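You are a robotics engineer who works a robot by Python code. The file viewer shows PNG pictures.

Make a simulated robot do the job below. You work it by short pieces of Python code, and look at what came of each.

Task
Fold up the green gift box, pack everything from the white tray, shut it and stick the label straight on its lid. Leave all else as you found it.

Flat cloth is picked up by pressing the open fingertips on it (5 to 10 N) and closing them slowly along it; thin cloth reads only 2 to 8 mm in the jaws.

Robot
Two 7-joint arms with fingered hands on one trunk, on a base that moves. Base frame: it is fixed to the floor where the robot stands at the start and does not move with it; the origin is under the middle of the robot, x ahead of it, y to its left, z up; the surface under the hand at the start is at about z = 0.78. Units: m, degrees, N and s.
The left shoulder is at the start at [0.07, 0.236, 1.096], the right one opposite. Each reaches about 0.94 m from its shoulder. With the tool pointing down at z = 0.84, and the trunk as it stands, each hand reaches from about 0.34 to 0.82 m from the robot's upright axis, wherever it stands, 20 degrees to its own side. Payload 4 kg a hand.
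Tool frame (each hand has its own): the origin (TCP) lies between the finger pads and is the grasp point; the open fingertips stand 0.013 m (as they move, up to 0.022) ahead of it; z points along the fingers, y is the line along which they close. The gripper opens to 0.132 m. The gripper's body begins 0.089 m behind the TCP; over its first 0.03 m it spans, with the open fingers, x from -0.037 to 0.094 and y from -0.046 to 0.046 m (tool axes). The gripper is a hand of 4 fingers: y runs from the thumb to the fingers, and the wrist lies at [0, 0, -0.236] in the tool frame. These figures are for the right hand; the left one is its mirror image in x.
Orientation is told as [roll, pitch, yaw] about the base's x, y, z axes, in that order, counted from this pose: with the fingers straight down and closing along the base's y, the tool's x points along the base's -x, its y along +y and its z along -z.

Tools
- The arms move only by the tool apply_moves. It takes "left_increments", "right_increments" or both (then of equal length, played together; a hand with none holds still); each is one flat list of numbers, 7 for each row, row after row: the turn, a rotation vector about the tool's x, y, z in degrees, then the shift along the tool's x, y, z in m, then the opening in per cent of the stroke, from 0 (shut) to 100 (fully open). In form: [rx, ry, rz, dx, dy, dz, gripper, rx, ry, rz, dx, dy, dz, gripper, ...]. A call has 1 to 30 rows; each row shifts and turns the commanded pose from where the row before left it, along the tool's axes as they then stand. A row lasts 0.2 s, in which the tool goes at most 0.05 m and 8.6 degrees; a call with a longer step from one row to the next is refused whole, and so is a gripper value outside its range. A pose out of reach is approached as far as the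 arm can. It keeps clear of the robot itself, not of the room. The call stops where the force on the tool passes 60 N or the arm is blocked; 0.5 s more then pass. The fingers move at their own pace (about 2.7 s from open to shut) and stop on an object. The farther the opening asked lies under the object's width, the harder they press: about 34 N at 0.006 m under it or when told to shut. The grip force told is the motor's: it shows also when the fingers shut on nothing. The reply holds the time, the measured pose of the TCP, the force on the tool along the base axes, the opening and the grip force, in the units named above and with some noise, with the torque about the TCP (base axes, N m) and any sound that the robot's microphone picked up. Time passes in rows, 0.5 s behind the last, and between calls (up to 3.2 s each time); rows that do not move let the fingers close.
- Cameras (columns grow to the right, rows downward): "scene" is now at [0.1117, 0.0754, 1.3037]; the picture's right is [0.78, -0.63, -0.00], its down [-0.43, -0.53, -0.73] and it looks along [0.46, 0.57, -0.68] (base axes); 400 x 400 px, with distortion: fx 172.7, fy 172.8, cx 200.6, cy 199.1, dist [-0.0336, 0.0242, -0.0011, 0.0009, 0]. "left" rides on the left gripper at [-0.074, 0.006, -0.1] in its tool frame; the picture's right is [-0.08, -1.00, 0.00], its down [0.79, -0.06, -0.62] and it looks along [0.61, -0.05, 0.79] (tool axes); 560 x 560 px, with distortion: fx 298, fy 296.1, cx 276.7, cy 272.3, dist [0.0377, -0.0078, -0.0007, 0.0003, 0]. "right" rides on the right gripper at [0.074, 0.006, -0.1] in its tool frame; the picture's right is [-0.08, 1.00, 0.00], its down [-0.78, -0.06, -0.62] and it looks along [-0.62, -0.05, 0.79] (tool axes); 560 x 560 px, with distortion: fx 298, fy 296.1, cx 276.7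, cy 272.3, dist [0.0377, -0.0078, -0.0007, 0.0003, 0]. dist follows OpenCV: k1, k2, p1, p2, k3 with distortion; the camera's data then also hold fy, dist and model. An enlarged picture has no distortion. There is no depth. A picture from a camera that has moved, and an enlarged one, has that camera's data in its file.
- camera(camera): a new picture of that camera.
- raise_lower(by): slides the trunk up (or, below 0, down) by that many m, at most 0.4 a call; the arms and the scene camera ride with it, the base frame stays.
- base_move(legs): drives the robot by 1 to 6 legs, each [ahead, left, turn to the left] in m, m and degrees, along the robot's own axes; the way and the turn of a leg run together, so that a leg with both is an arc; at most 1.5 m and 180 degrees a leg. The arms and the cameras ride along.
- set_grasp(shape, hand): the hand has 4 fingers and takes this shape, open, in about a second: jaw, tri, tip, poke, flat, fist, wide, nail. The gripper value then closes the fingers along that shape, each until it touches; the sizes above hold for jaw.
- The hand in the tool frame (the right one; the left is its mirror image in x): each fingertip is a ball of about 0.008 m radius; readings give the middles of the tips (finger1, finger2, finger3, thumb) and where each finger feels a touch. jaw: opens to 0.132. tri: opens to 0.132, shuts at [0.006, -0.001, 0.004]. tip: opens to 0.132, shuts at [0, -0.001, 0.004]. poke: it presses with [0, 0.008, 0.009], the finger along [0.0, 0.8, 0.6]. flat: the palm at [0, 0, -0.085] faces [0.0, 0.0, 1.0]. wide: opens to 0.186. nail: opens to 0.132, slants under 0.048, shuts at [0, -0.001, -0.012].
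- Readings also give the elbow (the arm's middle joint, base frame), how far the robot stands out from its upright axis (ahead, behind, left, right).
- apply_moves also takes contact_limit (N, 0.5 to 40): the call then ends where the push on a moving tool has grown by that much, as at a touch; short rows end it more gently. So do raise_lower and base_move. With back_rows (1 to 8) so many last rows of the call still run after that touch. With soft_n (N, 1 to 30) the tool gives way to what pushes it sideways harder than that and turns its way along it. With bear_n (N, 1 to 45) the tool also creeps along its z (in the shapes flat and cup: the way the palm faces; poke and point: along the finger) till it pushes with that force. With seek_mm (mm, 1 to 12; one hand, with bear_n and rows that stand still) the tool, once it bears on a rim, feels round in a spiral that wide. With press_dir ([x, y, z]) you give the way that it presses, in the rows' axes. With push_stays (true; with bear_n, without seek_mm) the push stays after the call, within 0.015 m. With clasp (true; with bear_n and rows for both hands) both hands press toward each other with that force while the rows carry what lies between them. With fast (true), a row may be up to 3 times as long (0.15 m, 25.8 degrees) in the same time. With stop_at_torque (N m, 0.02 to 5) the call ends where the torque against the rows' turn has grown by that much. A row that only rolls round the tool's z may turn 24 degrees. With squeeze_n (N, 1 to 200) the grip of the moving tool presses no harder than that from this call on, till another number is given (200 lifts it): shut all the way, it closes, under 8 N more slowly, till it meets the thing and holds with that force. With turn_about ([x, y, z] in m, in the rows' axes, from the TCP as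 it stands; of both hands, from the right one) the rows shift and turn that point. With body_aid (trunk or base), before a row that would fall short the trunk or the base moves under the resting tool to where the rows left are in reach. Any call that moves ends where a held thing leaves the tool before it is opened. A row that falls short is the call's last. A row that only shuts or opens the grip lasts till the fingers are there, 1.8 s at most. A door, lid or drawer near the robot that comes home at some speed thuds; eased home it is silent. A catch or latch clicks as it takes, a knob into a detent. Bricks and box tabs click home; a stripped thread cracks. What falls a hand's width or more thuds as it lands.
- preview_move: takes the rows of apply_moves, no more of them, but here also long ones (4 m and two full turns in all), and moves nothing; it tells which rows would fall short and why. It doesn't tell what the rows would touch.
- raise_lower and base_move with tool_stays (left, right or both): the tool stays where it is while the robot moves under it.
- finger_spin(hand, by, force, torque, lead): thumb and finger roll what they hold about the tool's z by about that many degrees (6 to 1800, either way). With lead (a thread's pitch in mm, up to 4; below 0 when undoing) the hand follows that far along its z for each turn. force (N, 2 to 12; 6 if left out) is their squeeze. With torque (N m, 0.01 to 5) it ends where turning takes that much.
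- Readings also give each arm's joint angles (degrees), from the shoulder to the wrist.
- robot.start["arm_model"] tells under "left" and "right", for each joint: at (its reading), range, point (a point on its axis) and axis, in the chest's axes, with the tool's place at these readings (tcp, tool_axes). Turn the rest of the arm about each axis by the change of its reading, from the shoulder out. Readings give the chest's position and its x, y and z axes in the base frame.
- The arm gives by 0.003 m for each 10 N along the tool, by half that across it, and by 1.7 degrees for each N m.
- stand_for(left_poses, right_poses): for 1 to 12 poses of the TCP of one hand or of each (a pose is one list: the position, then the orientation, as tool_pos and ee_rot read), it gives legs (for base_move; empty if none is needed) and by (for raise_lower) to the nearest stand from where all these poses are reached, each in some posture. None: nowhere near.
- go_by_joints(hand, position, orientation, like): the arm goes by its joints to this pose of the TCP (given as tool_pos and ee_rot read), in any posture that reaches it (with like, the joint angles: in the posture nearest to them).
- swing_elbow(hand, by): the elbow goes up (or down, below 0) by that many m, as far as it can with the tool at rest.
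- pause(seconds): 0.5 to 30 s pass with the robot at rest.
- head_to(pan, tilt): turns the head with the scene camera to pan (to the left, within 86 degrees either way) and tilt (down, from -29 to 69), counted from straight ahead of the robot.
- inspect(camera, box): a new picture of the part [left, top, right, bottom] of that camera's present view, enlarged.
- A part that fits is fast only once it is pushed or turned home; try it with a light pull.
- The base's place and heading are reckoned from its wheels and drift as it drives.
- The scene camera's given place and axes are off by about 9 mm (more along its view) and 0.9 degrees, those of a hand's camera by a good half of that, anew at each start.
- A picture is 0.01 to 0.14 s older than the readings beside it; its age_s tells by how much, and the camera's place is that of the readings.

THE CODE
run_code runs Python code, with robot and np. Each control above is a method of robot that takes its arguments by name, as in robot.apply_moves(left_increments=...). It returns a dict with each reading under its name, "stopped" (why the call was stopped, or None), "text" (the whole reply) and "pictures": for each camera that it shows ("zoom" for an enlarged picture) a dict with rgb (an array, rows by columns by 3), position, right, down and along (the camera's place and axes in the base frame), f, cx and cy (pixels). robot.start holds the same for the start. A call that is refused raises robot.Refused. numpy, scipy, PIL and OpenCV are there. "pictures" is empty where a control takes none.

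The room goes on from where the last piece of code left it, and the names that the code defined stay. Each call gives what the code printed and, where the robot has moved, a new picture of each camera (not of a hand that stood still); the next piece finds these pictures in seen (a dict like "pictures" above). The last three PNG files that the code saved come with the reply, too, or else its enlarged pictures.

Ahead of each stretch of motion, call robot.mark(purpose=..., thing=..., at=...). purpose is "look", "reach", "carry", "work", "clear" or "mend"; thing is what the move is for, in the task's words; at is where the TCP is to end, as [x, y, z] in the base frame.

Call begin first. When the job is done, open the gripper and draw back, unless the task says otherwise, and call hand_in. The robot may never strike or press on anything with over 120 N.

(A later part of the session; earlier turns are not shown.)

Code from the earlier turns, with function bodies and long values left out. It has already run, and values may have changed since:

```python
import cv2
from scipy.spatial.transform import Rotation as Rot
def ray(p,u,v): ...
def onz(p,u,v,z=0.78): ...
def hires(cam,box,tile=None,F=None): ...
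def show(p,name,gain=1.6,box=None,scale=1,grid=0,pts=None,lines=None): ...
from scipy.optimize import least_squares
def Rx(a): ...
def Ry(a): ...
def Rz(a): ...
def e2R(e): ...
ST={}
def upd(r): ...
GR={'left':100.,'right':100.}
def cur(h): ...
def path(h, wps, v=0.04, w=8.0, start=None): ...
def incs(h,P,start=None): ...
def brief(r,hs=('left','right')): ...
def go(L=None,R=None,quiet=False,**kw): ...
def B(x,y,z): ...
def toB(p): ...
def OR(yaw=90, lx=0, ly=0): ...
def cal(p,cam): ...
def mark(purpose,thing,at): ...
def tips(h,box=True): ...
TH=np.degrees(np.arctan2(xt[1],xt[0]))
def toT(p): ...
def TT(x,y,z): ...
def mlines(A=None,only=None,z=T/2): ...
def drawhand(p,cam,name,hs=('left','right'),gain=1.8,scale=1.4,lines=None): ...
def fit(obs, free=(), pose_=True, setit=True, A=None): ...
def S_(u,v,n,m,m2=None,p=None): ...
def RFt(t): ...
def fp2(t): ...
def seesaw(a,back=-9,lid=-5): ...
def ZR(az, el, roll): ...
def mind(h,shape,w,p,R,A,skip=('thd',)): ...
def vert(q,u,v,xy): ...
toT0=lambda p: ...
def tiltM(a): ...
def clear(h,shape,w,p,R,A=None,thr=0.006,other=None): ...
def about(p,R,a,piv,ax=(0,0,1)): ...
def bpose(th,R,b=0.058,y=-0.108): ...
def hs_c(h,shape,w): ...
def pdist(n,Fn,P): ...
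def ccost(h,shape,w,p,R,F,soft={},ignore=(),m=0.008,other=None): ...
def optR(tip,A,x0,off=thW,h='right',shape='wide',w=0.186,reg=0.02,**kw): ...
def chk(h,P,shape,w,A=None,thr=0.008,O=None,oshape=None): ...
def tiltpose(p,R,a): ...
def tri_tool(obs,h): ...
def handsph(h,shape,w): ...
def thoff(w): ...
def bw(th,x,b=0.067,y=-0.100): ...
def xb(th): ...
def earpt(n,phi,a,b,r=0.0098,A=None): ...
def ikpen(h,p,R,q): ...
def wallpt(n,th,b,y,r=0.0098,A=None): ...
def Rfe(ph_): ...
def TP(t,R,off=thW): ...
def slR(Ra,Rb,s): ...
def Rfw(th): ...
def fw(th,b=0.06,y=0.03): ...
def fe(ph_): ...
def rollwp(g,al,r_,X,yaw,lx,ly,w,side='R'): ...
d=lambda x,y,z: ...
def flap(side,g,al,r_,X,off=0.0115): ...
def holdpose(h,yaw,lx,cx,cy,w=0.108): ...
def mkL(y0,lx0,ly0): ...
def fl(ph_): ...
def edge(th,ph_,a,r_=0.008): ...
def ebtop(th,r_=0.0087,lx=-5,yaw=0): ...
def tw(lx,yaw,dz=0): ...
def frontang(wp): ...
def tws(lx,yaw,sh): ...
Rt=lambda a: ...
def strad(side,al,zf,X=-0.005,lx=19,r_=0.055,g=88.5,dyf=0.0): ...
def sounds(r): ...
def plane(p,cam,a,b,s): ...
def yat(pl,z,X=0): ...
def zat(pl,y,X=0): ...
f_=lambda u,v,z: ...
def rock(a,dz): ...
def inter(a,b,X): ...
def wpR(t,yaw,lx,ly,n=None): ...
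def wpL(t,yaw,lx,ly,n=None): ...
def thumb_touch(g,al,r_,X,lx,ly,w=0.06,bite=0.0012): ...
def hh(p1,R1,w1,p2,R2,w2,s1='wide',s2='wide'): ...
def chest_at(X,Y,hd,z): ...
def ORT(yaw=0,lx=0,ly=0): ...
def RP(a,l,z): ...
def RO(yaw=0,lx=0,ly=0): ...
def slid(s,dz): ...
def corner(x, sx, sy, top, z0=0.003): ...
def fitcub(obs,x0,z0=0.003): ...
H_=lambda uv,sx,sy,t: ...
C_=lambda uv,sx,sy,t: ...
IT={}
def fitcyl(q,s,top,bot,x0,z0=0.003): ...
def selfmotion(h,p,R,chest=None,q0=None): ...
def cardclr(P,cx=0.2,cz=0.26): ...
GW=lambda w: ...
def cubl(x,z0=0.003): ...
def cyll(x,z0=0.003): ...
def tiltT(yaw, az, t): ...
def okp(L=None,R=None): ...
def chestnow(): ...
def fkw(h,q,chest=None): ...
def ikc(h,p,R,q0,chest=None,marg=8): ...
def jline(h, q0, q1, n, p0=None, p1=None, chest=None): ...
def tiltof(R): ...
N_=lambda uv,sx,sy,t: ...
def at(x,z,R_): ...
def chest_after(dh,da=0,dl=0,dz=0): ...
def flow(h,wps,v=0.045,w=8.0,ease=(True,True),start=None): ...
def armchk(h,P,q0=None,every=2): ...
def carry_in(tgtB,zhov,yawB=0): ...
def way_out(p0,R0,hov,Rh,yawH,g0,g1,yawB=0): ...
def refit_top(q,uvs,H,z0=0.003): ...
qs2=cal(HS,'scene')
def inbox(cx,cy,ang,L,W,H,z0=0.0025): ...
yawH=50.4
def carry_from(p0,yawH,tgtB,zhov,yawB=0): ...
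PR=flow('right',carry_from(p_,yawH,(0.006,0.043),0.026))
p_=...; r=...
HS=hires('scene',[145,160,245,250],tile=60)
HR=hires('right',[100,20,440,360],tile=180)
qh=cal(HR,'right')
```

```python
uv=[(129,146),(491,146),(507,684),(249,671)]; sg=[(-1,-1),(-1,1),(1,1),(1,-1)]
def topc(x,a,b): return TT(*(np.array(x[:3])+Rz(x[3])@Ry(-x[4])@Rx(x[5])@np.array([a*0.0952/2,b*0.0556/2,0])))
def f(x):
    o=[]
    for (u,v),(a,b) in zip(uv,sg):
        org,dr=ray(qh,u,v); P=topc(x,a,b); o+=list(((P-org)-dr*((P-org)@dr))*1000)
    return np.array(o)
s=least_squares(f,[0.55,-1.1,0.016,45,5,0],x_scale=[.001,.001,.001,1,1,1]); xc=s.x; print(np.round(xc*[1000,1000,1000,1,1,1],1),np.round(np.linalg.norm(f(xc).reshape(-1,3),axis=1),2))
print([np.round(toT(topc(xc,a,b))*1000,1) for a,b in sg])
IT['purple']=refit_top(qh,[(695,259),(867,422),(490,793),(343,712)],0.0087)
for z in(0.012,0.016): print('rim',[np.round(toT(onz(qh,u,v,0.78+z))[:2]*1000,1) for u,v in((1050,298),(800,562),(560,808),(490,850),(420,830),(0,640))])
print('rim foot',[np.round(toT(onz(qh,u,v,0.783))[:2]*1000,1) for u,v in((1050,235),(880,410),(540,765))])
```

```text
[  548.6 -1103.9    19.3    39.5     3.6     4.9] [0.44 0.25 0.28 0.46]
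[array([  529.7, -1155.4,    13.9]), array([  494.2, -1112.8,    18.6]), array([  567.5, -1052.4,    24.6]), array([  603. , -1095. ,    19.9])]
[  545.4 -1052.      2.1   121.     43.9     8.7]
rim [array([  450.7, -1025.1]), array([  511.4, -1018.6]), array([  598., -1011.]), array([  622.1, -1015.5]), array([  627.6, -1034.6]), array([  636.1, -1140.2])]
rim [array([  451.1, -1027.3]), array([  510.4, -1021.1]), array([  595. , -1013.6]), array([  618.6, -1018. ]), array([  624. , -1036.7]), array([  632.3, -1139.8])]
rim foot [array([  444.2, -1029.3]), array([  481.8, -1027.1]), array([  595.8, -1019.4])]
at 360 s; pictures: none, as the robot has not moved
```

```python
ang=xc[3]; e1=Rz(TH+ang)@np.array([1,0,0]); e2=Rz(TH+ang)@np.array([0,1,0])
Rg=Rz(TH+ang)@Ry(-11)@Rx(4.8)@e2R([0,0,0]); wg=0.067
mid=TT(xc[0],xc[1],0)-e1*0.0135
th_=np.array([0,-(wg/2+0.010),0.003]); f2_=np.array([0,wg/2+0.008,0.005])
pg=mid-Rg@((th_+f2_)/2); pg[2]=0.78+0.0133-(Rg@th_)[2]
print([np.round(toT(pg+Rg@t)*1000,1) for t in(th_,f2_+[0.023,0,0],f2_,f2_-[0.023,0,0])])
PR=flow('right',[(pg+[0,0,0.04],Rg,GW(wg+0.002)),(pg+[0,0,0.016],Rg,GW(wg))],ease=(True,True))
PR=[(a,b,GW(wg+0.001) if i<len(PR)-1 else GW(wg)) for i,(a,b,c) in enumerate(PR)]
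PR=[(a,b,GW(wg)) for a,b,c in PR]+[(pg+[0,0,0.012],Rg,GW(wg))]
print(len(PR))
if okp(R=PR+[(pg,Rg,GW(wg))]):
    mark('mend','cone filters pack',pg)
    r=go(R=PR); print(np.round([toT(t) for t in tips('right',False)],4)*1000, np.round(toT(ST['right_elbow']),3))
    HR=hires('right',[100,60,460,420],tile=190); qh=cal(HR,'right'); show(qh,'a.png',1.3,scale=1.0,grid=100,lines=[[topc(xc,a,b) for a,b in sg+sg[:1]]]+cubl(IT['purple']))
```

```text
[array([  565.5, -1144.9,    13.3]), array([  493.4, -1094.4,    13.9]), array([  510.8, -1080. ,    18.3]), array([  528.2, -1065.7,    22.7])]
3
every row is in reach
right fingertips at the last pose, as now bent (base frame): [[1.049, -0.066, 0.794], [1.059, -0.046, 0.798], [1.069, -0.026, 0.803], [1.106, -0.07, 0.796]]
t 360.8 stopped: None
  right [ 1.0814 -0.0591  0.8118]  box[ 411.5 -692.2   31.8] rot [4.7, -11.1, 62.9] F [0.7, 1.1, 0.7] w 0.0658 g 0.0 q [ 112   91 -123   65  -72   12  -21]
  | right joints allow a turn about the tool's z of: [190.0, -150.0]
[[  492.9 -1095.6    25.4]
 [  509.8 -1080.3    30.3]
 [  527.4 -1065.8    34. ]
 [  564.6 -1145.     24.9]] [ 0.226 -1.211  0.39 ]
at 361 s; pictures: scene, right, a.png
```

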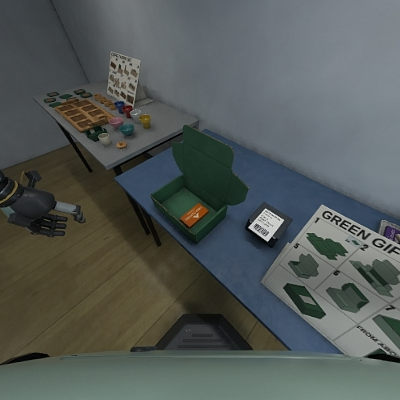

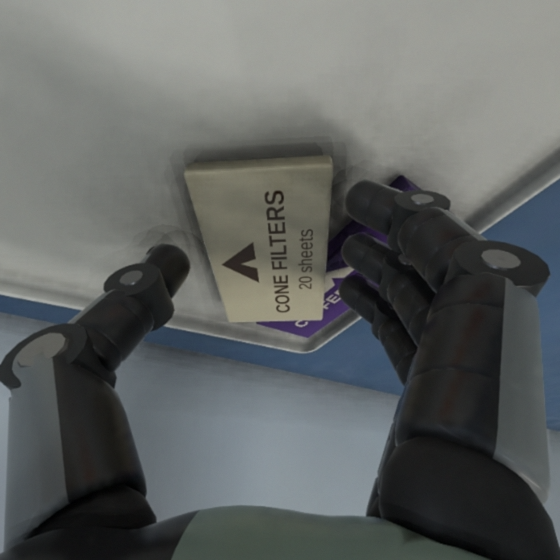

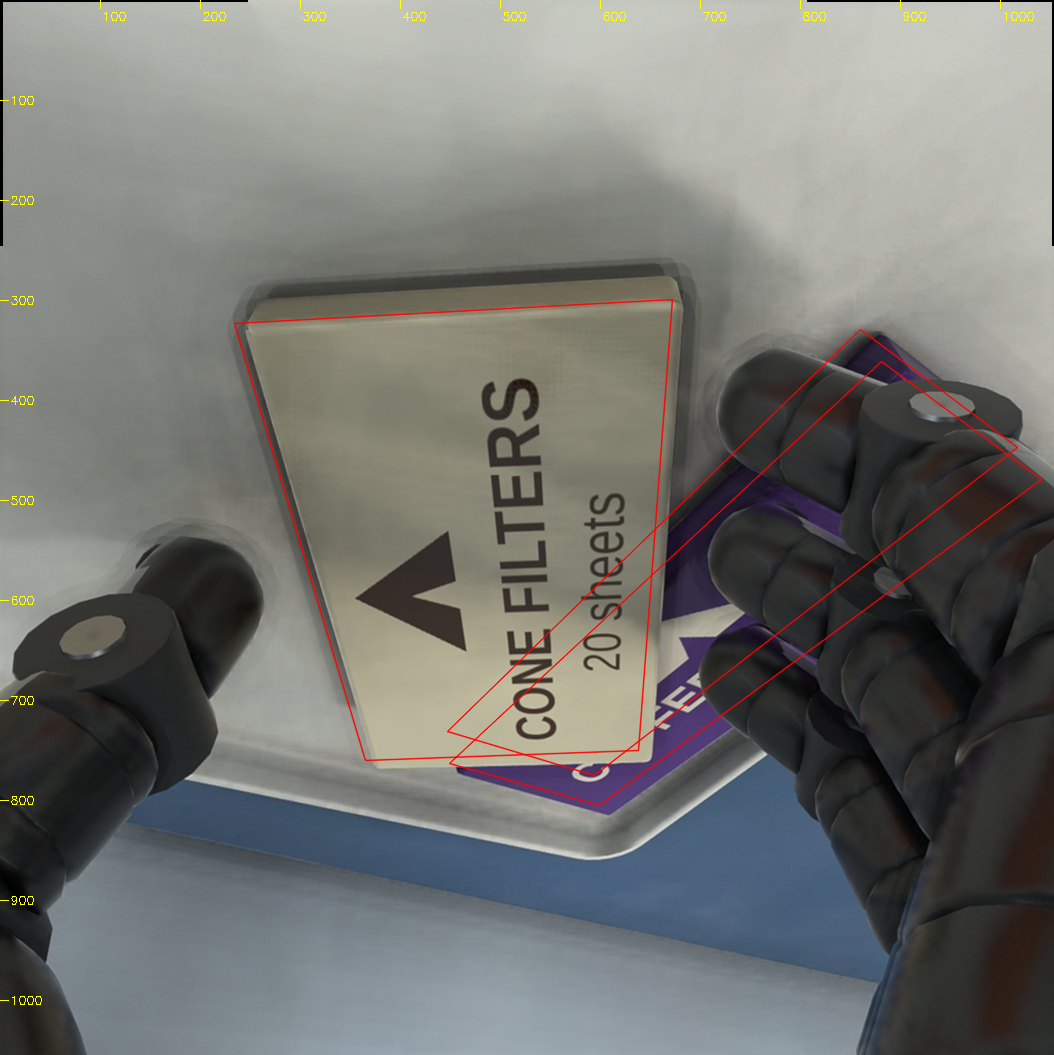

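```python
p_,R_,_=cur('right')
r=go(R=path('right',[(p_+[0,0,-0.0122]-e1*0.002+e2*0.001,R_,None,3)]))
print(np.round([toT(t) for t in tips('right',False)],4)*1000)
```

```text
Traceback (most recent call last):
  File "code233", line 3, in <module>
    r=go(R=path('right',[(p_+[0,0,-0.0122]-e1*0.002+e2*0.001,R_,None,3)]))
           ~~~~^^^^^^^^^^^^^^^^^^^^^^^^^^^^^^^^^^^^^^^^^^^^^^^^^^^^^^^^^^
  File "code12", line 29, in path
    n=nrows(a,b,v,w)
  File "code12", line 21, in nrows
    def nrows(a,b,v=0.04,w=8.0): return max(1,int(np.ceil(max(np.linalg.norm(b[0]-a[0])/v,ang(a[1],b[1])/w)-1e-9)))
                                                                                          ~~~^^^^^^^^^^^
TypeError: 'numpy.float64' object is not callable
at 361 s; pictures: none, as the robot has not moved
```

```python
angC=xc[3]
def ang(Ra,Rb): return float(np.degrees(Rot.from_matrix(Ra.T@Rb).magnitude()))
p_,R_,_=cur('right')
r=go(R=path('right',[(p_+[0,0,-0.0122]-e1*0.002+e2*0.001,R_,None,3)]))
print(np.round([toT(t) for t in tips('right',False)],4)*1000)
```

```text
t 361.9 stopped: None
  right [ 1.0795 -0.0601  0.8028]  box[ 409.3 -692.4   22.8] rot [4.7, -11.1, 62.7] F [-0.3, -1.8, 5.1] w 0.0659 g 0.1 q [ 111   91 -124   65  -69   13  -20]
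  | right_touch: [-, [-0.005, 0.0439, 0.0121], [-0.0181, 0.042, 0.0136], [0.0064, -0.0483, 0.0139]]
  | right joints allow a turn about the tool's z of: [190.0, -150.0]
[[  490.8 -1095.6    16.4]
 [  507.7 -1080.3    21.3]
 [  525.3 -1066.4    26.2]
 [  562.4 -1145.7    16.8]]
at 362 s; pictures: scene, right
```

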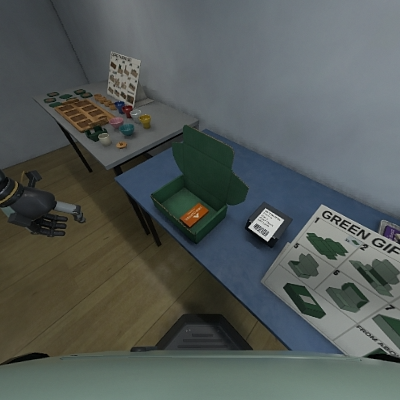

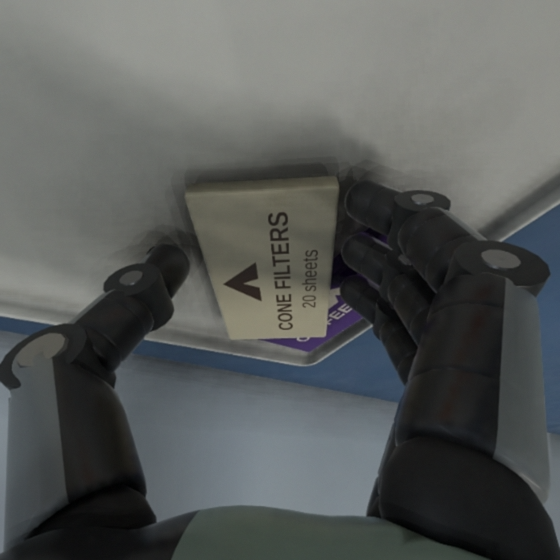

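```python
p_,R_,_=cur('right')
r=go(R=[(p_,R_,GW(0.04))],squeeze_n=3)
print(ST['right_fingertips'])
print(np.round([toT(t) for t in tips('right',False)],4)*1000)
zr=robot.inspect(camera='right',box=[140,130,400,390])['pictures']['zoom']; show(cal(zr,'right'),'a.png',1.3,scale=1.5,grid=100)
```

```text
t 364.4 stopped: None
  right [ 1.0822 -0.06    0.8017]  box[ 411.9 -693.3   21.7] rot [4.7, -11.2, 63.0] F [0.3, 0.7, 5.8] w 0.0534 g 3.5 q [ 111   91 -124   65  -69   13  -20]
  | left_mean force: [-0.01, -0.03, 0.1]
  | right_mean force: [-0.7, -0.06, 5.74]
  | right_touch: [[0.0233, 0.027, 0.0045], [-0.0002, 0.0286, 0.0056], [-0.0182, 0.0373, 0.014], [0.0024, -0.0306, 0.0066]]
  | right joints allow a turn about the tool's z of: [190.0, -150.0]
[[0.0233, 0.0333, 0.0048], [0.0003, 0.0353, 0.0051], [-0.023, 0.0358, 0.0051], [0.0005, -0.0359, 0.0037]]
[[  497.9 -1102.5    15.2]
 [  513.9 -1086.4    19.5]
 [  531.1 -1071.4    24.1]
 [  560.  -1140.5    15.1]]
at 364 s; pictures: scene, right, a.png
```

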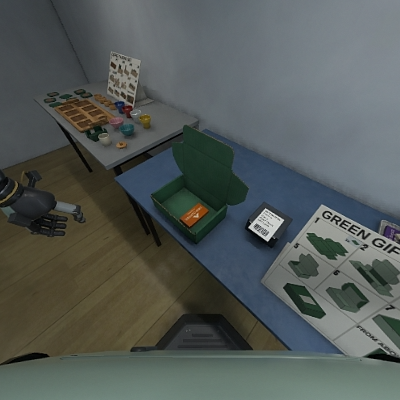

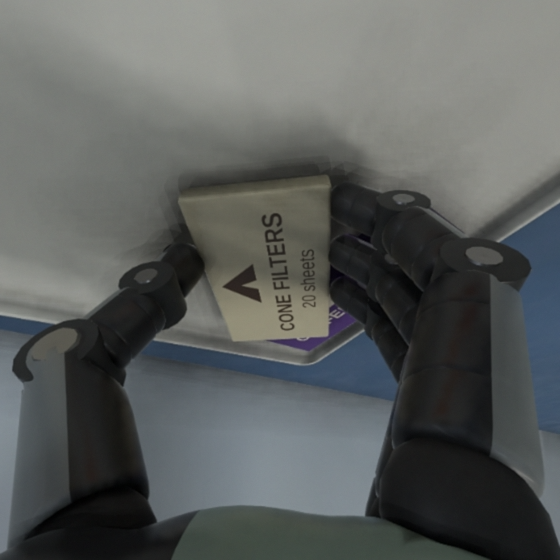

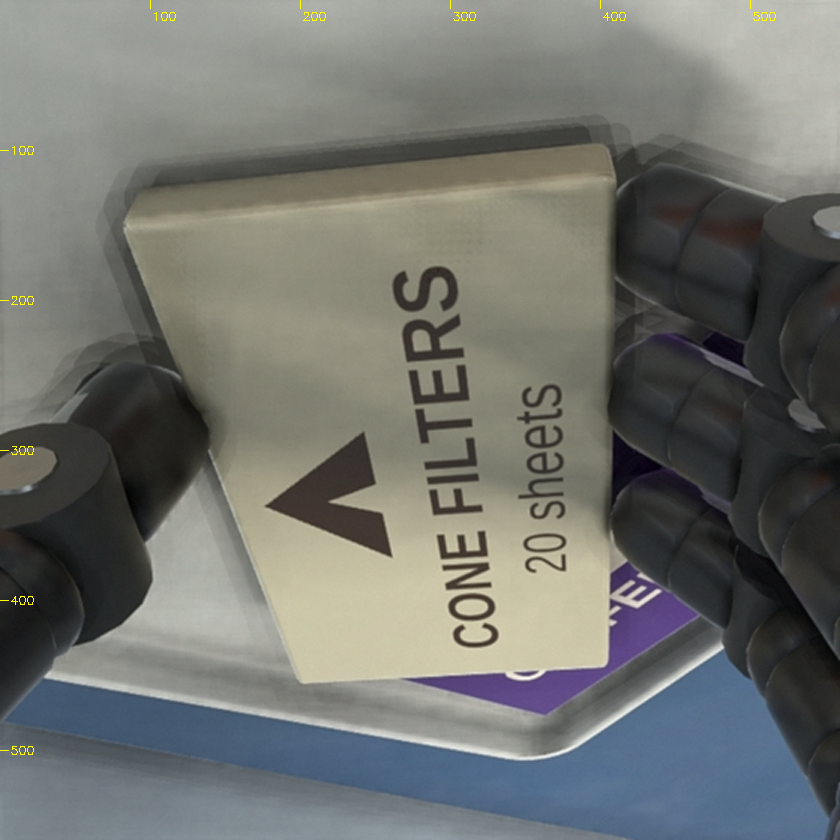

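```python
p_,R_,_=cur('right')
r=go(R=[(p_+[0,0,0.005],R_,GW(0.04)),(p_+[0,0,0.013],R_,GW(0.04))])
print(ST['right_fingertips'])
zr=robot.inspect(camera='right',box=[140,130,400,390])['pictures']['zoom']; show(cal(zr,'right'),'a.png',1.3,scale=1.5,grid=100)
```

```text
t 365.2 stopped: None
  right [ 1.0803 -0.0604  0.8131]  box[ 410.  -692.9   33.1] rot [4.6, -11.0, 62.9] F [-0.6, -0.6, 0.1] w 0.0538 g 3.1 q [ 112   91 -122   65  -72   12  -21]
  | right_touch: [[0.0228, 0.027, 0.0048], [0.0003, 0.0274, 0.0051], -, [0.001, -0.0282, 0.0041]]
  | right joints allow a turn about the tool's z of: [190.0, -150.0]
[[0.0233, 0.0333, 0.0048], [0.0003, 0.0353, 0.0051], [-0.023, 0.0358, 0.0051], [0.0001, -0.0359, 0.0032]]
at 365 s; pictures: scene, right, a.png
```

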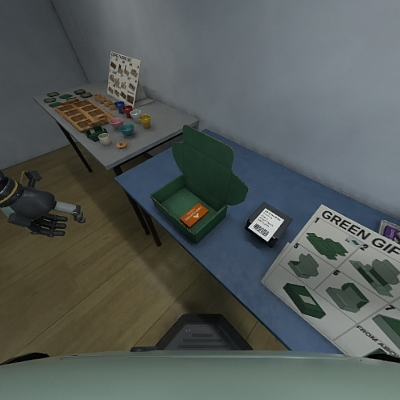

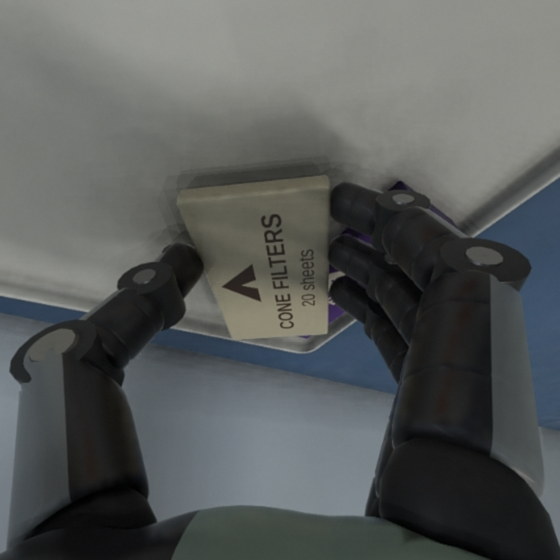

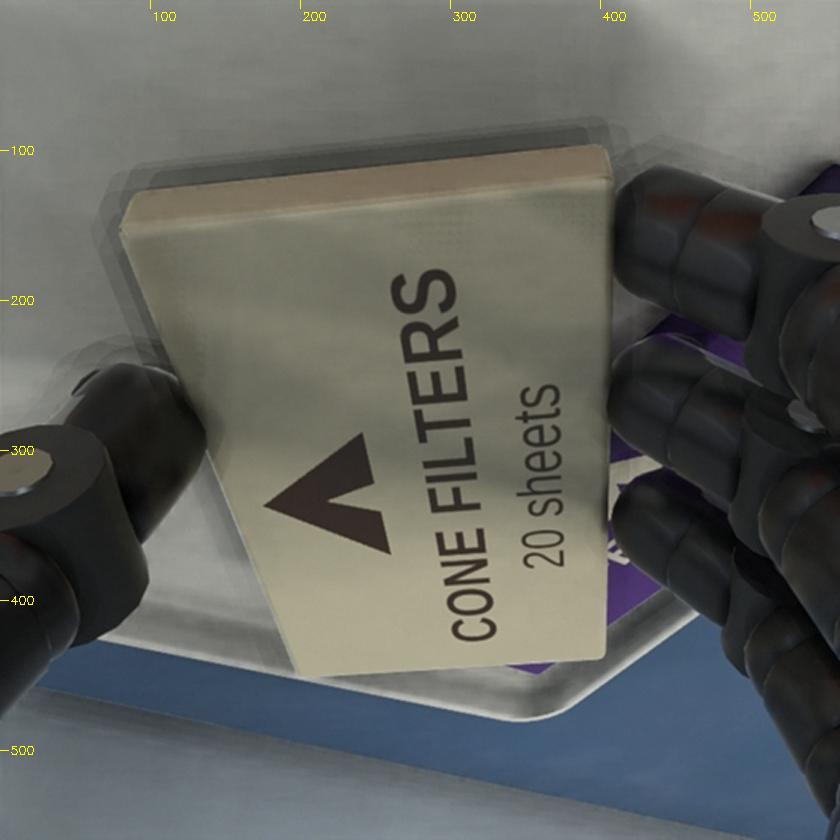

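```python
z0_=robot.inspect(camera='right',box=[150,150,370,370])['pictures']['zoom']
r=upd(robot.pause(seconds=1.0)); print(ST['right_touch'],ST['right_width'],ST['right_grasp_force'],ST['time_s'])
z1_=robot.inspect(camera='right',box=[150,150,370,370])['pictures']['zoom']
def track(za,zb,pts,h=28):
    A=cv2.cvtColor(za['rgb'],cv2.COLOR_RGB2GRAY); Bq=cv2.cvtColor(zb['rgb'],cv2.COLOR_RGB2GRAY)
    p0=np.array(pts,np.float32).reshape(-1,1,2); p1,stt,_=cv2.calcOpticalFlowPyrLK(A,Bq,p0,None,winSize=(h,h),maxLevel=2); return np.round((p1-p0).reshape(-1,2),2)
pts=[(80,112),(455,62),(455,462),(205,480),(180,340),(300,200),(330,440)]
print(track(z0_,z1_,pts), z0_['f'])
show(z1_,'a.png',1.3,scale=1.5,grid=100,pts=None)
```

```text
[[0.0221, 0.028, 0.0052], [0.0004, 0.0281, 0.0048], None, [-0.0003, -0.0275, 0.0035]] 0.0538 2.9 366.2
[[-0.27  1.4 ]
 [ 0.51  0.11]
 [-0.28  0.53]
 [ 1.02  0.17]
 [-0.53  0.07]
 [-0.02  0.05]
 [-0.1  -0.13]] 757.9
at 366 s; pictures: scene, a.png
```

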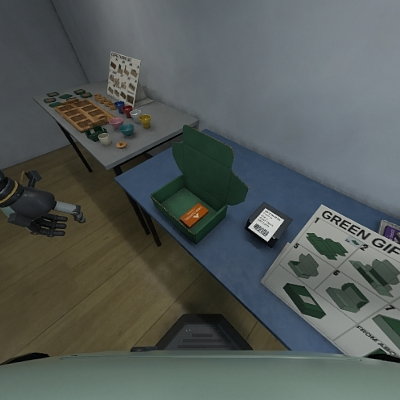

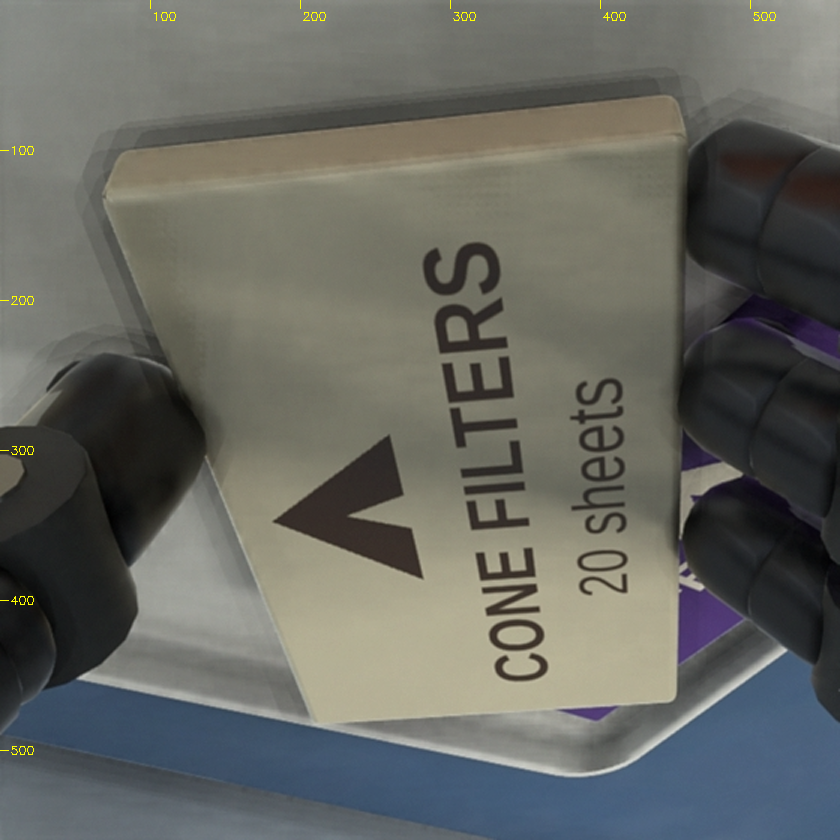

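```python
p_,R_,_=cur('right')
def carry2(p0,yawH,tgtB,zhov,Rend,yawB=0):
    m=toT(p0); y=lambda s:yawB+(yawH-yawB)*s
    return [(TT(m[0]-0.012,m[1]+0.03,0.062),tiltT(y(0.95),55,12),None),(TT(0.47,-0.90,0.125),tiltT(y(0.65),65,12),None),(TT(0.42,-0.785,0.195),tiltT(y(0.45),75,12),None),(TT(0.32,-0.685,0.272),tiltT(y(0.2),90,12),None),(TT(0.185,-0.66,0.278),tiltT(y(0.05),95,11),None),(TT(0.098,-0.555,0.215),tiltT(y(0),80,7),None),
            (B(tgtB[0]-0.004,tgtB[1]-0.03,0.125),Rend,None),(B(tgtB[0],tgtB[1]-0.002,zhov+0.035),Rend,None),(B(tgtB[0],tgtB[1],zhov),Rend,None)]
PR=flow('right',carry2(p_,39.5,(-0.009,0.043),0.027,OR(0,5,0)),v=0.04); print(len(PR))
chk('right',PR,'wide',0.054,thr=0.014); armchk('right',PR,every=3); ok=okp(R=PR[:30])
```

```text
30
right 29 ['floor~f1d 10', 'table~f1d 12']
0 [ 0.529 -1.099  0.049] [ 114   93 -119   71  -76    7  -16] 0.0 card 0.116 lid 0.616
3 [ 0.498 -0.996  0.095] [ 112   90 -109   88  -81    3   10] 0.0 card 0.129 lid 0.544
6 [ 0.466 -0.888  0.131] [ 135   79 -135   98  -77    9   37] 0.0 card 0.171 lid 0.460
9 [ 0.426 -0.793  0.189] [ 134   66 -130  101  -76   16   59] 0.0 card 0.207 lid 0.413
12 [ 0.364 -0.715  0.253] [ 137   54 -125  104  -76   25   80] 0.0 card 0.236 lid 0.376
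15 [ 0.26  -0.673  0.276] [ 137   48 -117  115  -74   28  106] 0.0 card 0.249 lid 0.356
18 [ 0.151 -0.637  0.269] [ 135   37 -108  124  -70   28  132] 0.0 card 0.260 lid 0.344
21 [ 0.097 -0.55   0.212] [ 126   17 -108  113  -67   23  141] 0.0 card 0.265 lid 0.277
24 [ 0.104 -0.446  0.157] [ 119   -4 -117   84  -65   27  131] 0.0 card 0.272 lid 0.226
27 [ 0.114 -0.381  0.063] [ 100  -18 -118   50  -73   23  113] 0.0 card 0.237 lid 0.170
29 [ 0.114 -0.379  0.027] [  93  -19 -115   44  -76   15  108] 0.0 card 0.221 lid 0.151
every row is in reach
right fingertips at the last pose, as now bent (base frame): [[0.372, 0.474, 0.801], [0.393, 0.483, 0.803], [0.414, 0.493, 0.805], [0.421, 0.418, 0.805]]
at 366 s; pictures: scene
```

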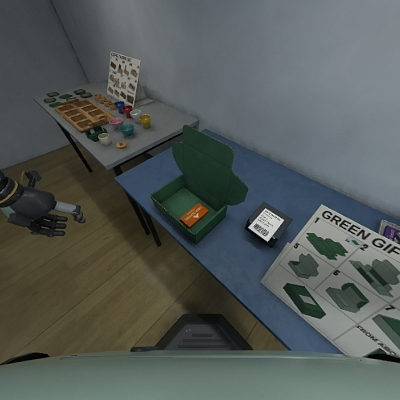

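```python
mark('carry','cone filters pack',B(-0.009,0.043,0.019))
r=go(R=PR,squeeze_n=4)
if not r['stopped']:
    p_,R_,_=cur('right'); r=go(R=path('right',[(p_+[0,0,0.0195-toB(p_)[2]],R_,None,2)]))
HS=hires('scene',[145,160,245,250],tile=60); drawhand(HS,'scene','a.png',scale=1.0,hs=(),lines=None)
```

```text
t 373.2 stopped: None
  right [0.4074 0.4512 0.808 ]  box[-6.  42.9 28. ] rot [0.1, -5.0, 23.0] F [0.1, -0.7, 0.5] w 0.0524 g 4.1 q [  99  -18 -124   52  -66   24  118]
  | right_touch: [[0.0232, 0.0271, 0.0057], [0.0, 0.0279, 0.0046], -, [0.0007, -0.0281, 0.0039]]
  | right joints allow a turn about the tool's z of: [70.0, -90.0]
t 373.9 stopped: None
  right [0.4076 0.4516 0.8003]  box[-5.7 43.2 20.3] rot [0.0, -5.0, 23.0] F [-0.6, 0.6, 0.0] w 0.0524 g 4.0 q [  98  -18 -125   52  -66   24  117]
  | right_touch: [[0.0241, 0.028, 0.0076], [-0.0002, 0.0286, 0.0045], -, [0.0, -0.0283, 0.0038]]
  | right joints allow a turn about the tool's z of: [70.0, -80.0]
at 374 s; pictures: scene, right, a.png
```

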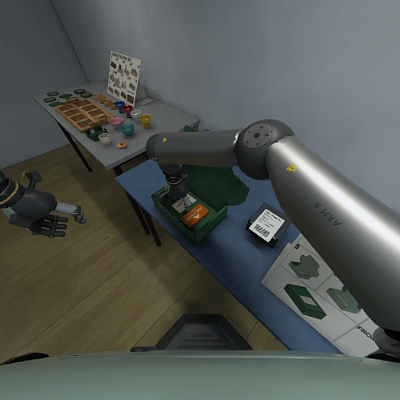

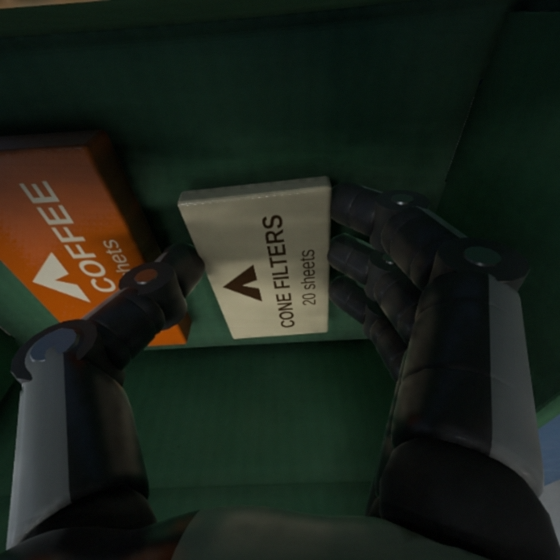

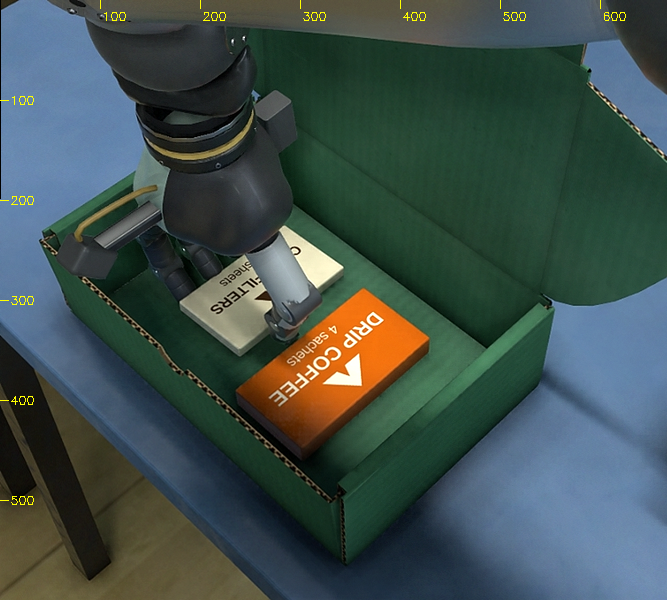

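```python
p_,R_,_=cur('right'); G63=GW(0.064)
st=(p_,R_,G63); Rb=ORT(3,0,1); hov=TT(0.543,-1.066,0.052)
def out2(p0,R0,hov,Rh,yawH,g0,g1,yawB=0):
    m=toT(hov); y=lambda s:yawB+(yawH-yawB)*s; b=toB(p0)
    return [(p0+[0,0,0.035],R0,g0),(B(b[0]-0.004,b[1]*0.5-0.02,0.135),tiltT(yawB,60,4),g0),(TT(0.10,-0.555,0.215),tiltT(y(0),90,7),g0),(TT(0.185,-0.66,0.278),tiltT(y(0.05),95,11),g0),(TT(0.32,-0.685,0.272),tiltT(y(0.2),90,12),g0),
            (TT(0.42,-0.785,0.195),tiltT(y(0.45),75,12),g1),(TT(0.46*0.5+m[0]*0.5,(m[1]-0.79)/2,0.115),tiltT(y(0.75),65,10),g1),(TT(m[0]-0.008,m[1]+0.03,m[2]+0.017),tiltT(y(0.97),55,3),g1),(hov,Rh,g1)]
PR=flow('right',out2(p_,R_,hov,Rb,3,G63,GW(0.062)),start=st,v=0.046); print(len(PR))
chk('right',PR,'wide',0.064,thr=0.010)
if okp(R=PR[:30]):
    mark('clear','cone filters pack',PR[2][0])
    IR=[0,0,0,0,0,0,G63]+incs('right',PR[:3]); r=upd(robot.apply_moves(right_increments=IR)); GR['right']=G63; brief(r,['right'])
    if not r['stopped']:
        mark('reach','coffee brittle bar',TT(0.545,-1.066,0.017))
        r=go(R=PR[3:]); print(np.round(toT(ST['right_elbow']),3))
        qh_old=qh
        HR=hires('right',[120,20,500,400],tile=200); qh=cal(HR,'right')
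        show(qh,'b.png',1.2,scale=1.0,grid=100,lines=cubl(IT['purple'])); show(qh,'a.png',1.2,scale=1.0,grid=100)
```

```text
26
every row is in reach
right fingertips at the last pose, as now bent (base frame): [[1.034, 0.007, 0.827], [1.055, 0.018, 0.827], [1.074, 0.03, 0.827], [1.086, -0.044, 0.828]]
t 376.2 stopped: None
  right [0.4187 0.4191 0.904 ]  box[ -8.4   8.9 124. ] rot [2.9, -2.6, 23.3] F [-0.3, 0.2, -0.2] w 0.0633 g 0.2 q [ 109   -5 -113   73  -70   21  123]
  | right joints allow a turn about the tool's z of: [50.0, -320.0]
t 382.1 stopped: None
  right [ 1.0676 -0.016   0.8322]  box[ 415.8 -647.1   52.2] rot [1.1, 0.0, 25.9] F [-0.3, 0.7, 0.7] w 0.0628 g 0.0 q [ 118   77 -136   63  -76   14   26]
  | right joints allow a turn about the tool's z of: [150.0, -200.0]
[ 0.267 -1.149  0.424]
at 382 s; pictures: scene, right, b.png, a.png
```

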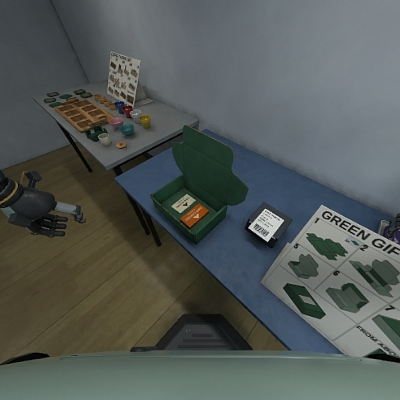

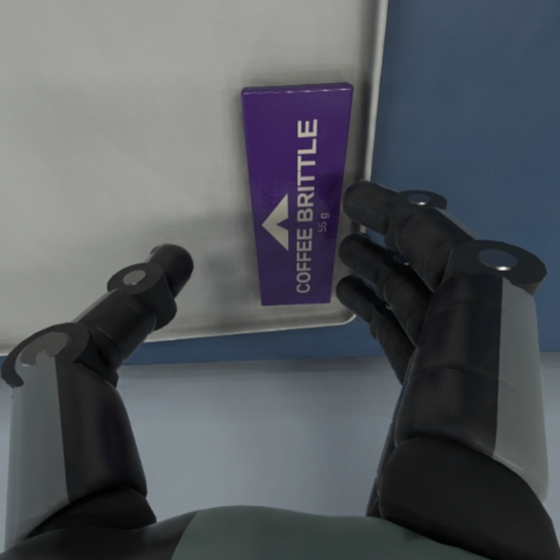

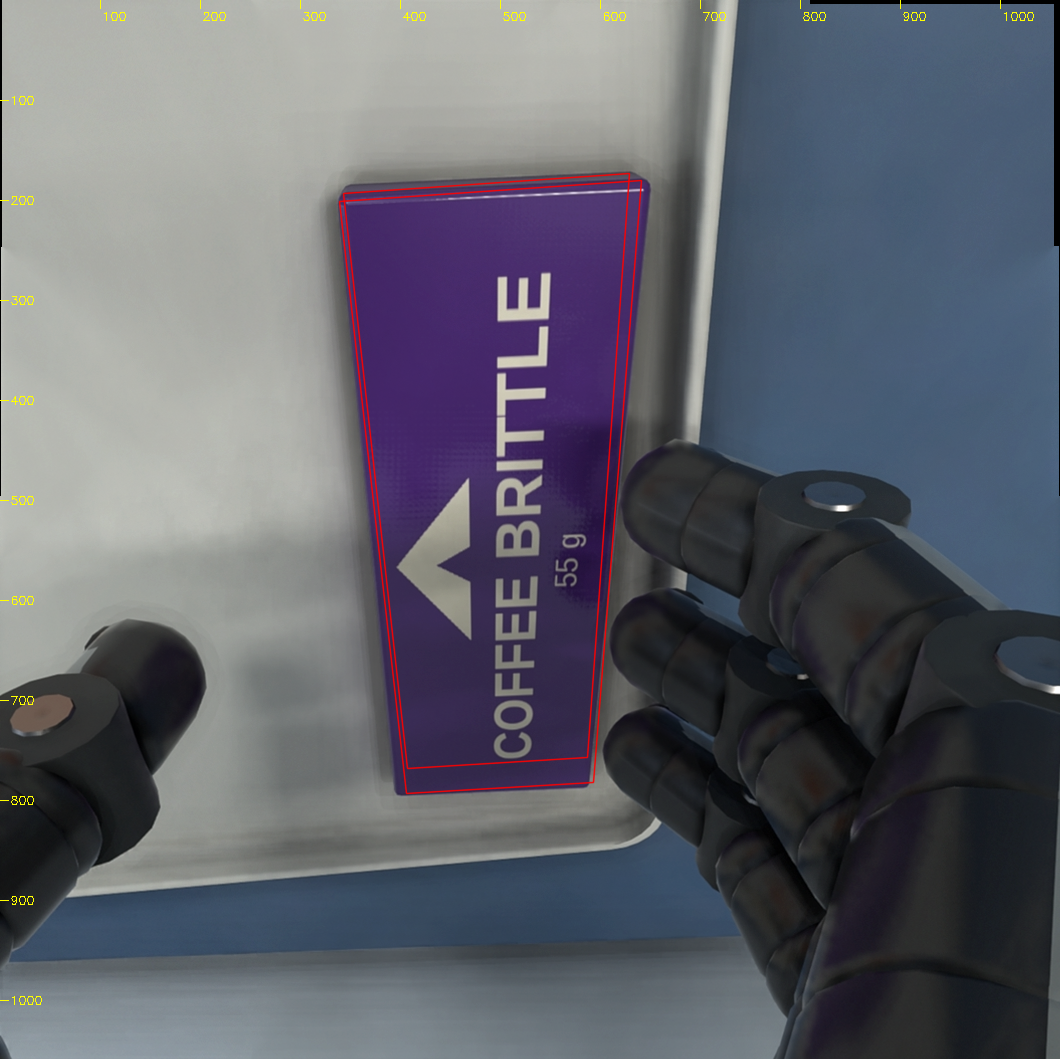

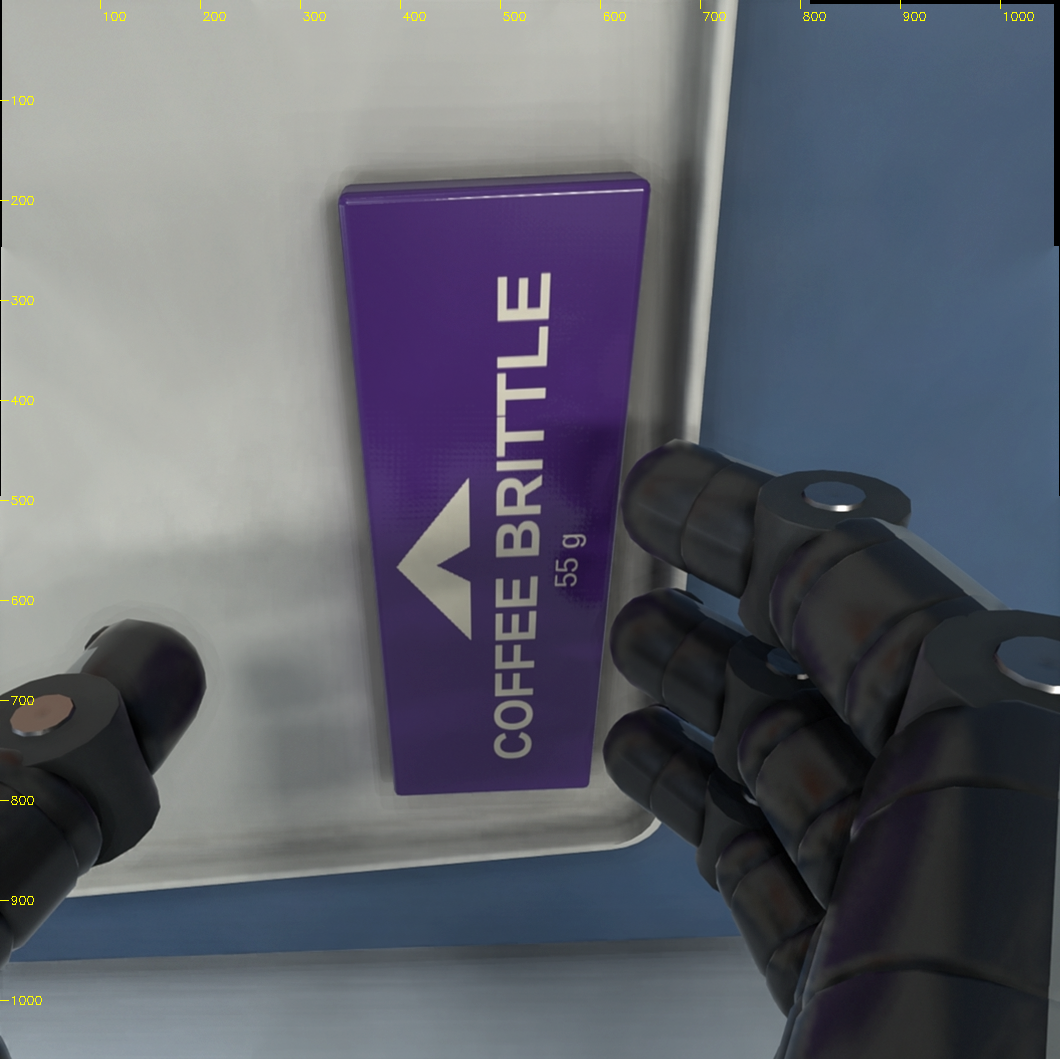

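```python
for z in(0.012,0.016,0.020): print('rim',z,[np.round(toT(onz(qh,u,v,0.78+z))[:2]*1000,1) for u,v in((726,10),(693,420))])
for H in (0.009,0.012): xp=refit_top(qh,[(339,203),(650,188),(589,786),(394,795)],H)
print(np.round([toT(t) for t in tips('right',False)],4)*1000)
```

```text
rim 0.012 [array([  465.3, -1023.6]), array([  519.5, -1018.8])]
rim 0.016 [array([  465.3, -1024.7]), array([  518. , -1020.1])]
rim 0.02 [array([  465.4, -1025.9]), array([  516.5, -1021.4])]
[  546.  -1052.6     0.8   120.9    45.6     9. ]
[  544.3 -1052.8     0.8   118.3    44.6    12. ]
[[  515.9 -1028.9    46.4]
 [  538.6 -1029.2    46.4]
 [  561.5 -1028.2    48.4]
 [  543.6 -1108.7    47.5]]
at 382 s; pictures: none, as the robot has not moved
```

```python
Rb=ORT(1.5,0,0.5); wg=0.052; f2_=np.array([0,wg/2+0.008,0.005])
def f2at(X,Y,z): return TT(X,Y,z)-Rb@f2_
PR=path('right',[(f2at(0.5445,-1.0285,0.034),Rb,GW(wg),1),(f2at(0.5445,-1.0285,0.026),Rb,GW(wg),1),(f2at(0.5445,-1.0285,0.0222),Rb,GW(wg),2)])
mark('reach','coffee brittle bar',PR[-1][0])
r=go(R=PR); print(np.round([toT(t) for t in tips('right',False)],4)*1000)
```

```text
t 383.4 stopped: None
  right [ 1.0695 -0.0084  0.8059]  box[ 420.6 -640.9   25.9] rot [0.6, 0.0, 24.8] F [0.2, -0.3, 2.2] w 0.052 g 0.1 q [ 108   75 -130   61  -73   15   28]
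  | right_touch: [[0.0226, 0.0321, 0.0124], [0.0003, 0.0301, 0.012], [-0.0225, 0.0314, 0.0122], -]
  | right joints allow a turn about the tool's z of: [150.0, -200.0]
[[  520.6 -1028.1    20.9]
 [  544.1 -1028.6    21. ]
 [  567.  -1027.1    20.2]
 [  545.7 -1096.9    22.2]]
at 383 s; pictures: scene, right
```

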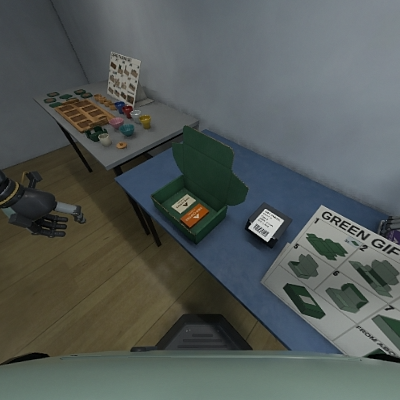

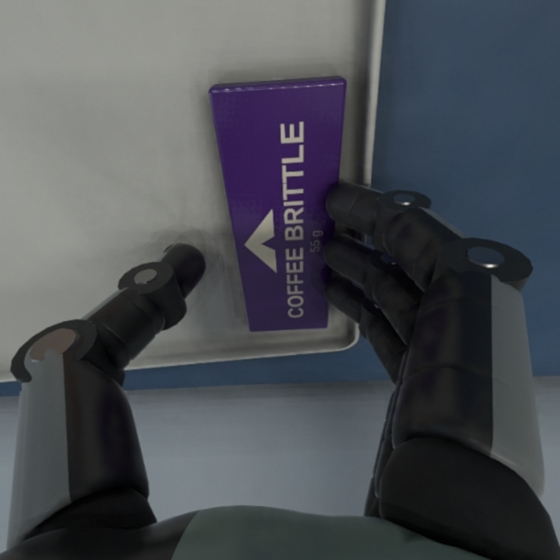

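```python
p_,R_,_=cur('right'); dT=lambda x,y,z:Rz(TH)@np.array([x,y,z])
PR=path('right',[(p_+dT(0,-0.016,-0.0003),R_,None,3)])
mark('work','coffee brittle bar',PR[-1][0])
r=go(R=PR); print(np.round([toT(t) for t in tips('right',False)],4)*1000)
HR=hires('right',[150,40,450,380],tile=180); qh=cal(HR,'right'); show(qh,'a.png',1.2,scale=1.0,grid=100)
```

```text
t 384.5 stopped: None
  right [ 1.0749 -0.0216  0.8077]  box[ 420.3 -655.2   27.7] rot [0.7, 0.1, 24.8] F [-0.2, 1.4, 3.6] w 0.0533 g 0.1 q [ 109   77 -130   60  -73   15   26]
  | right_touch: [[0.0234, 0.0338, 0.0131], [-0.0002, 0.0337, 0.0125], -, -]
  | right joints allow a turn about the tool's z of: [150.0, -200.0]
[[  520.5 -1041.4    22.8]
 [  544.  -1040.3    23.4]
 [  567.9 -1041.3    23.1]
 [  545.4 -1111.1    24. ]]
at 384 s; pictures: scene, right, a.png
```

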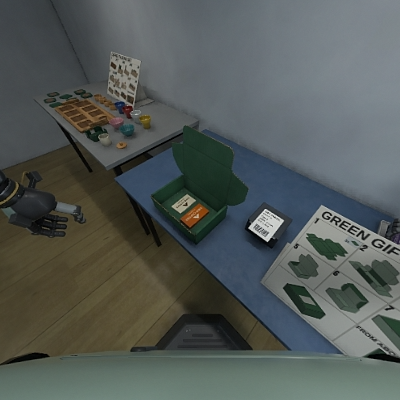

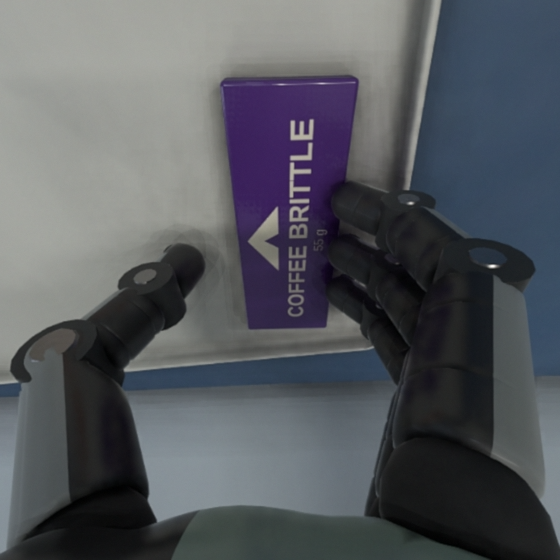

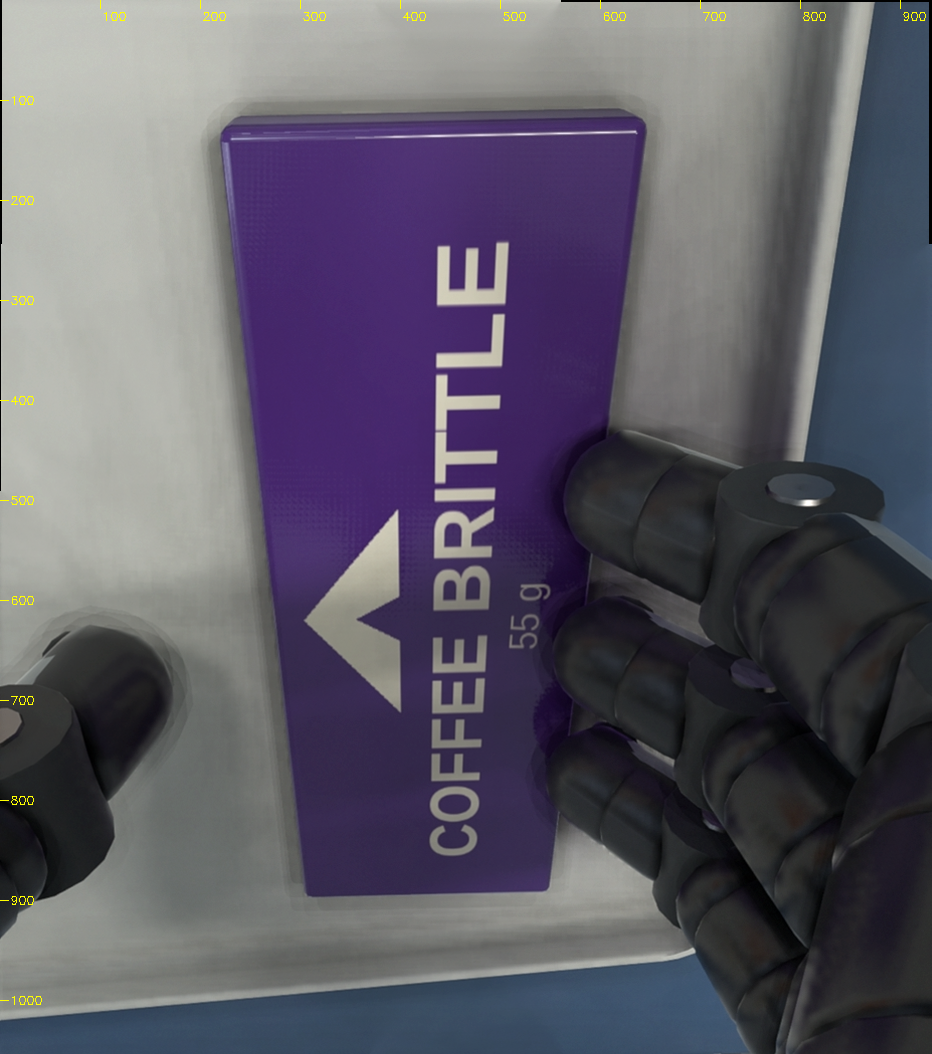

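```python
xp=IT['purple']=refit_top(qh,[(221,137),(647,127),(548,891),(305,896)],0.012)
print('rim',[np.round(toT(onz(qh,u,v,0.78+0.015))[:2]*1000,1) for u,v in((860,10),(797,450))])
Rb=ORT(xp[2],0,1.0); p_,R_,_=cur('right')
pg=TT(xp[0],xp[1],0.0168)-Rb@np.array([0,-0.0007,0]); print(np.round(toT(pg)*1000,1),np.round(toT(p_)*1000,1))
offz=np.array([0,0,0.0012]) # the commanded pose lies this much under the measured one
PR=[(p_+[0,0,0.003]+offz+(pg-p_)*[0.3,0.3,0],R_,GR['right']),(pg+[0,0,0.0125]+offz,Rb,GR['right']),(pg+[0,0,0.006]+offz,Rb,GR['right']),(pg+[0,0,0.002]+offz,Rb,GR['right']),(pg+offz-[0,0,0.0005],Rb,GR['right'])]
mark('reach','coffee brittle bar',pg)
r=go(R=PR); print(np.round([toT(t) for t in tips('right',False)],4)*1000)
```

```text
[  543.  -1066.6    -1.4   119.6    44.8    12. ]
rim [array([  474.7, -1023. ]), array([  520. , -1018.9])]
[  543.  -1065.9    16.8] [  545.  -1075.6    27.7]
t 385.8 stopped: None
  right [ 1.0711 -0.0136  0.799 ]  box[ 420.  -646.3   19. ] rot [0.6, -0.1, 21.8] F [1.7, -0.7, 5.5] w 0.0527 g 0.0 q [ 106   76 -128   61  -71   15   31]
  | right_touch: [[0.0238, 0.0335, 0.0153], -, -, [0.0013, -0.0401, 0.0135]]
  | right joints allow a turn about the tool's z of: [140.0, -200.0]
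[[  522.3 -1032.4    14.3]
 [  545.1 -1033.3    14.6]
 [  569.3 -1033.7    14.4]
 [  543.2 -1102.2    15.3]]
at 386 s; pictures: scene, right
```

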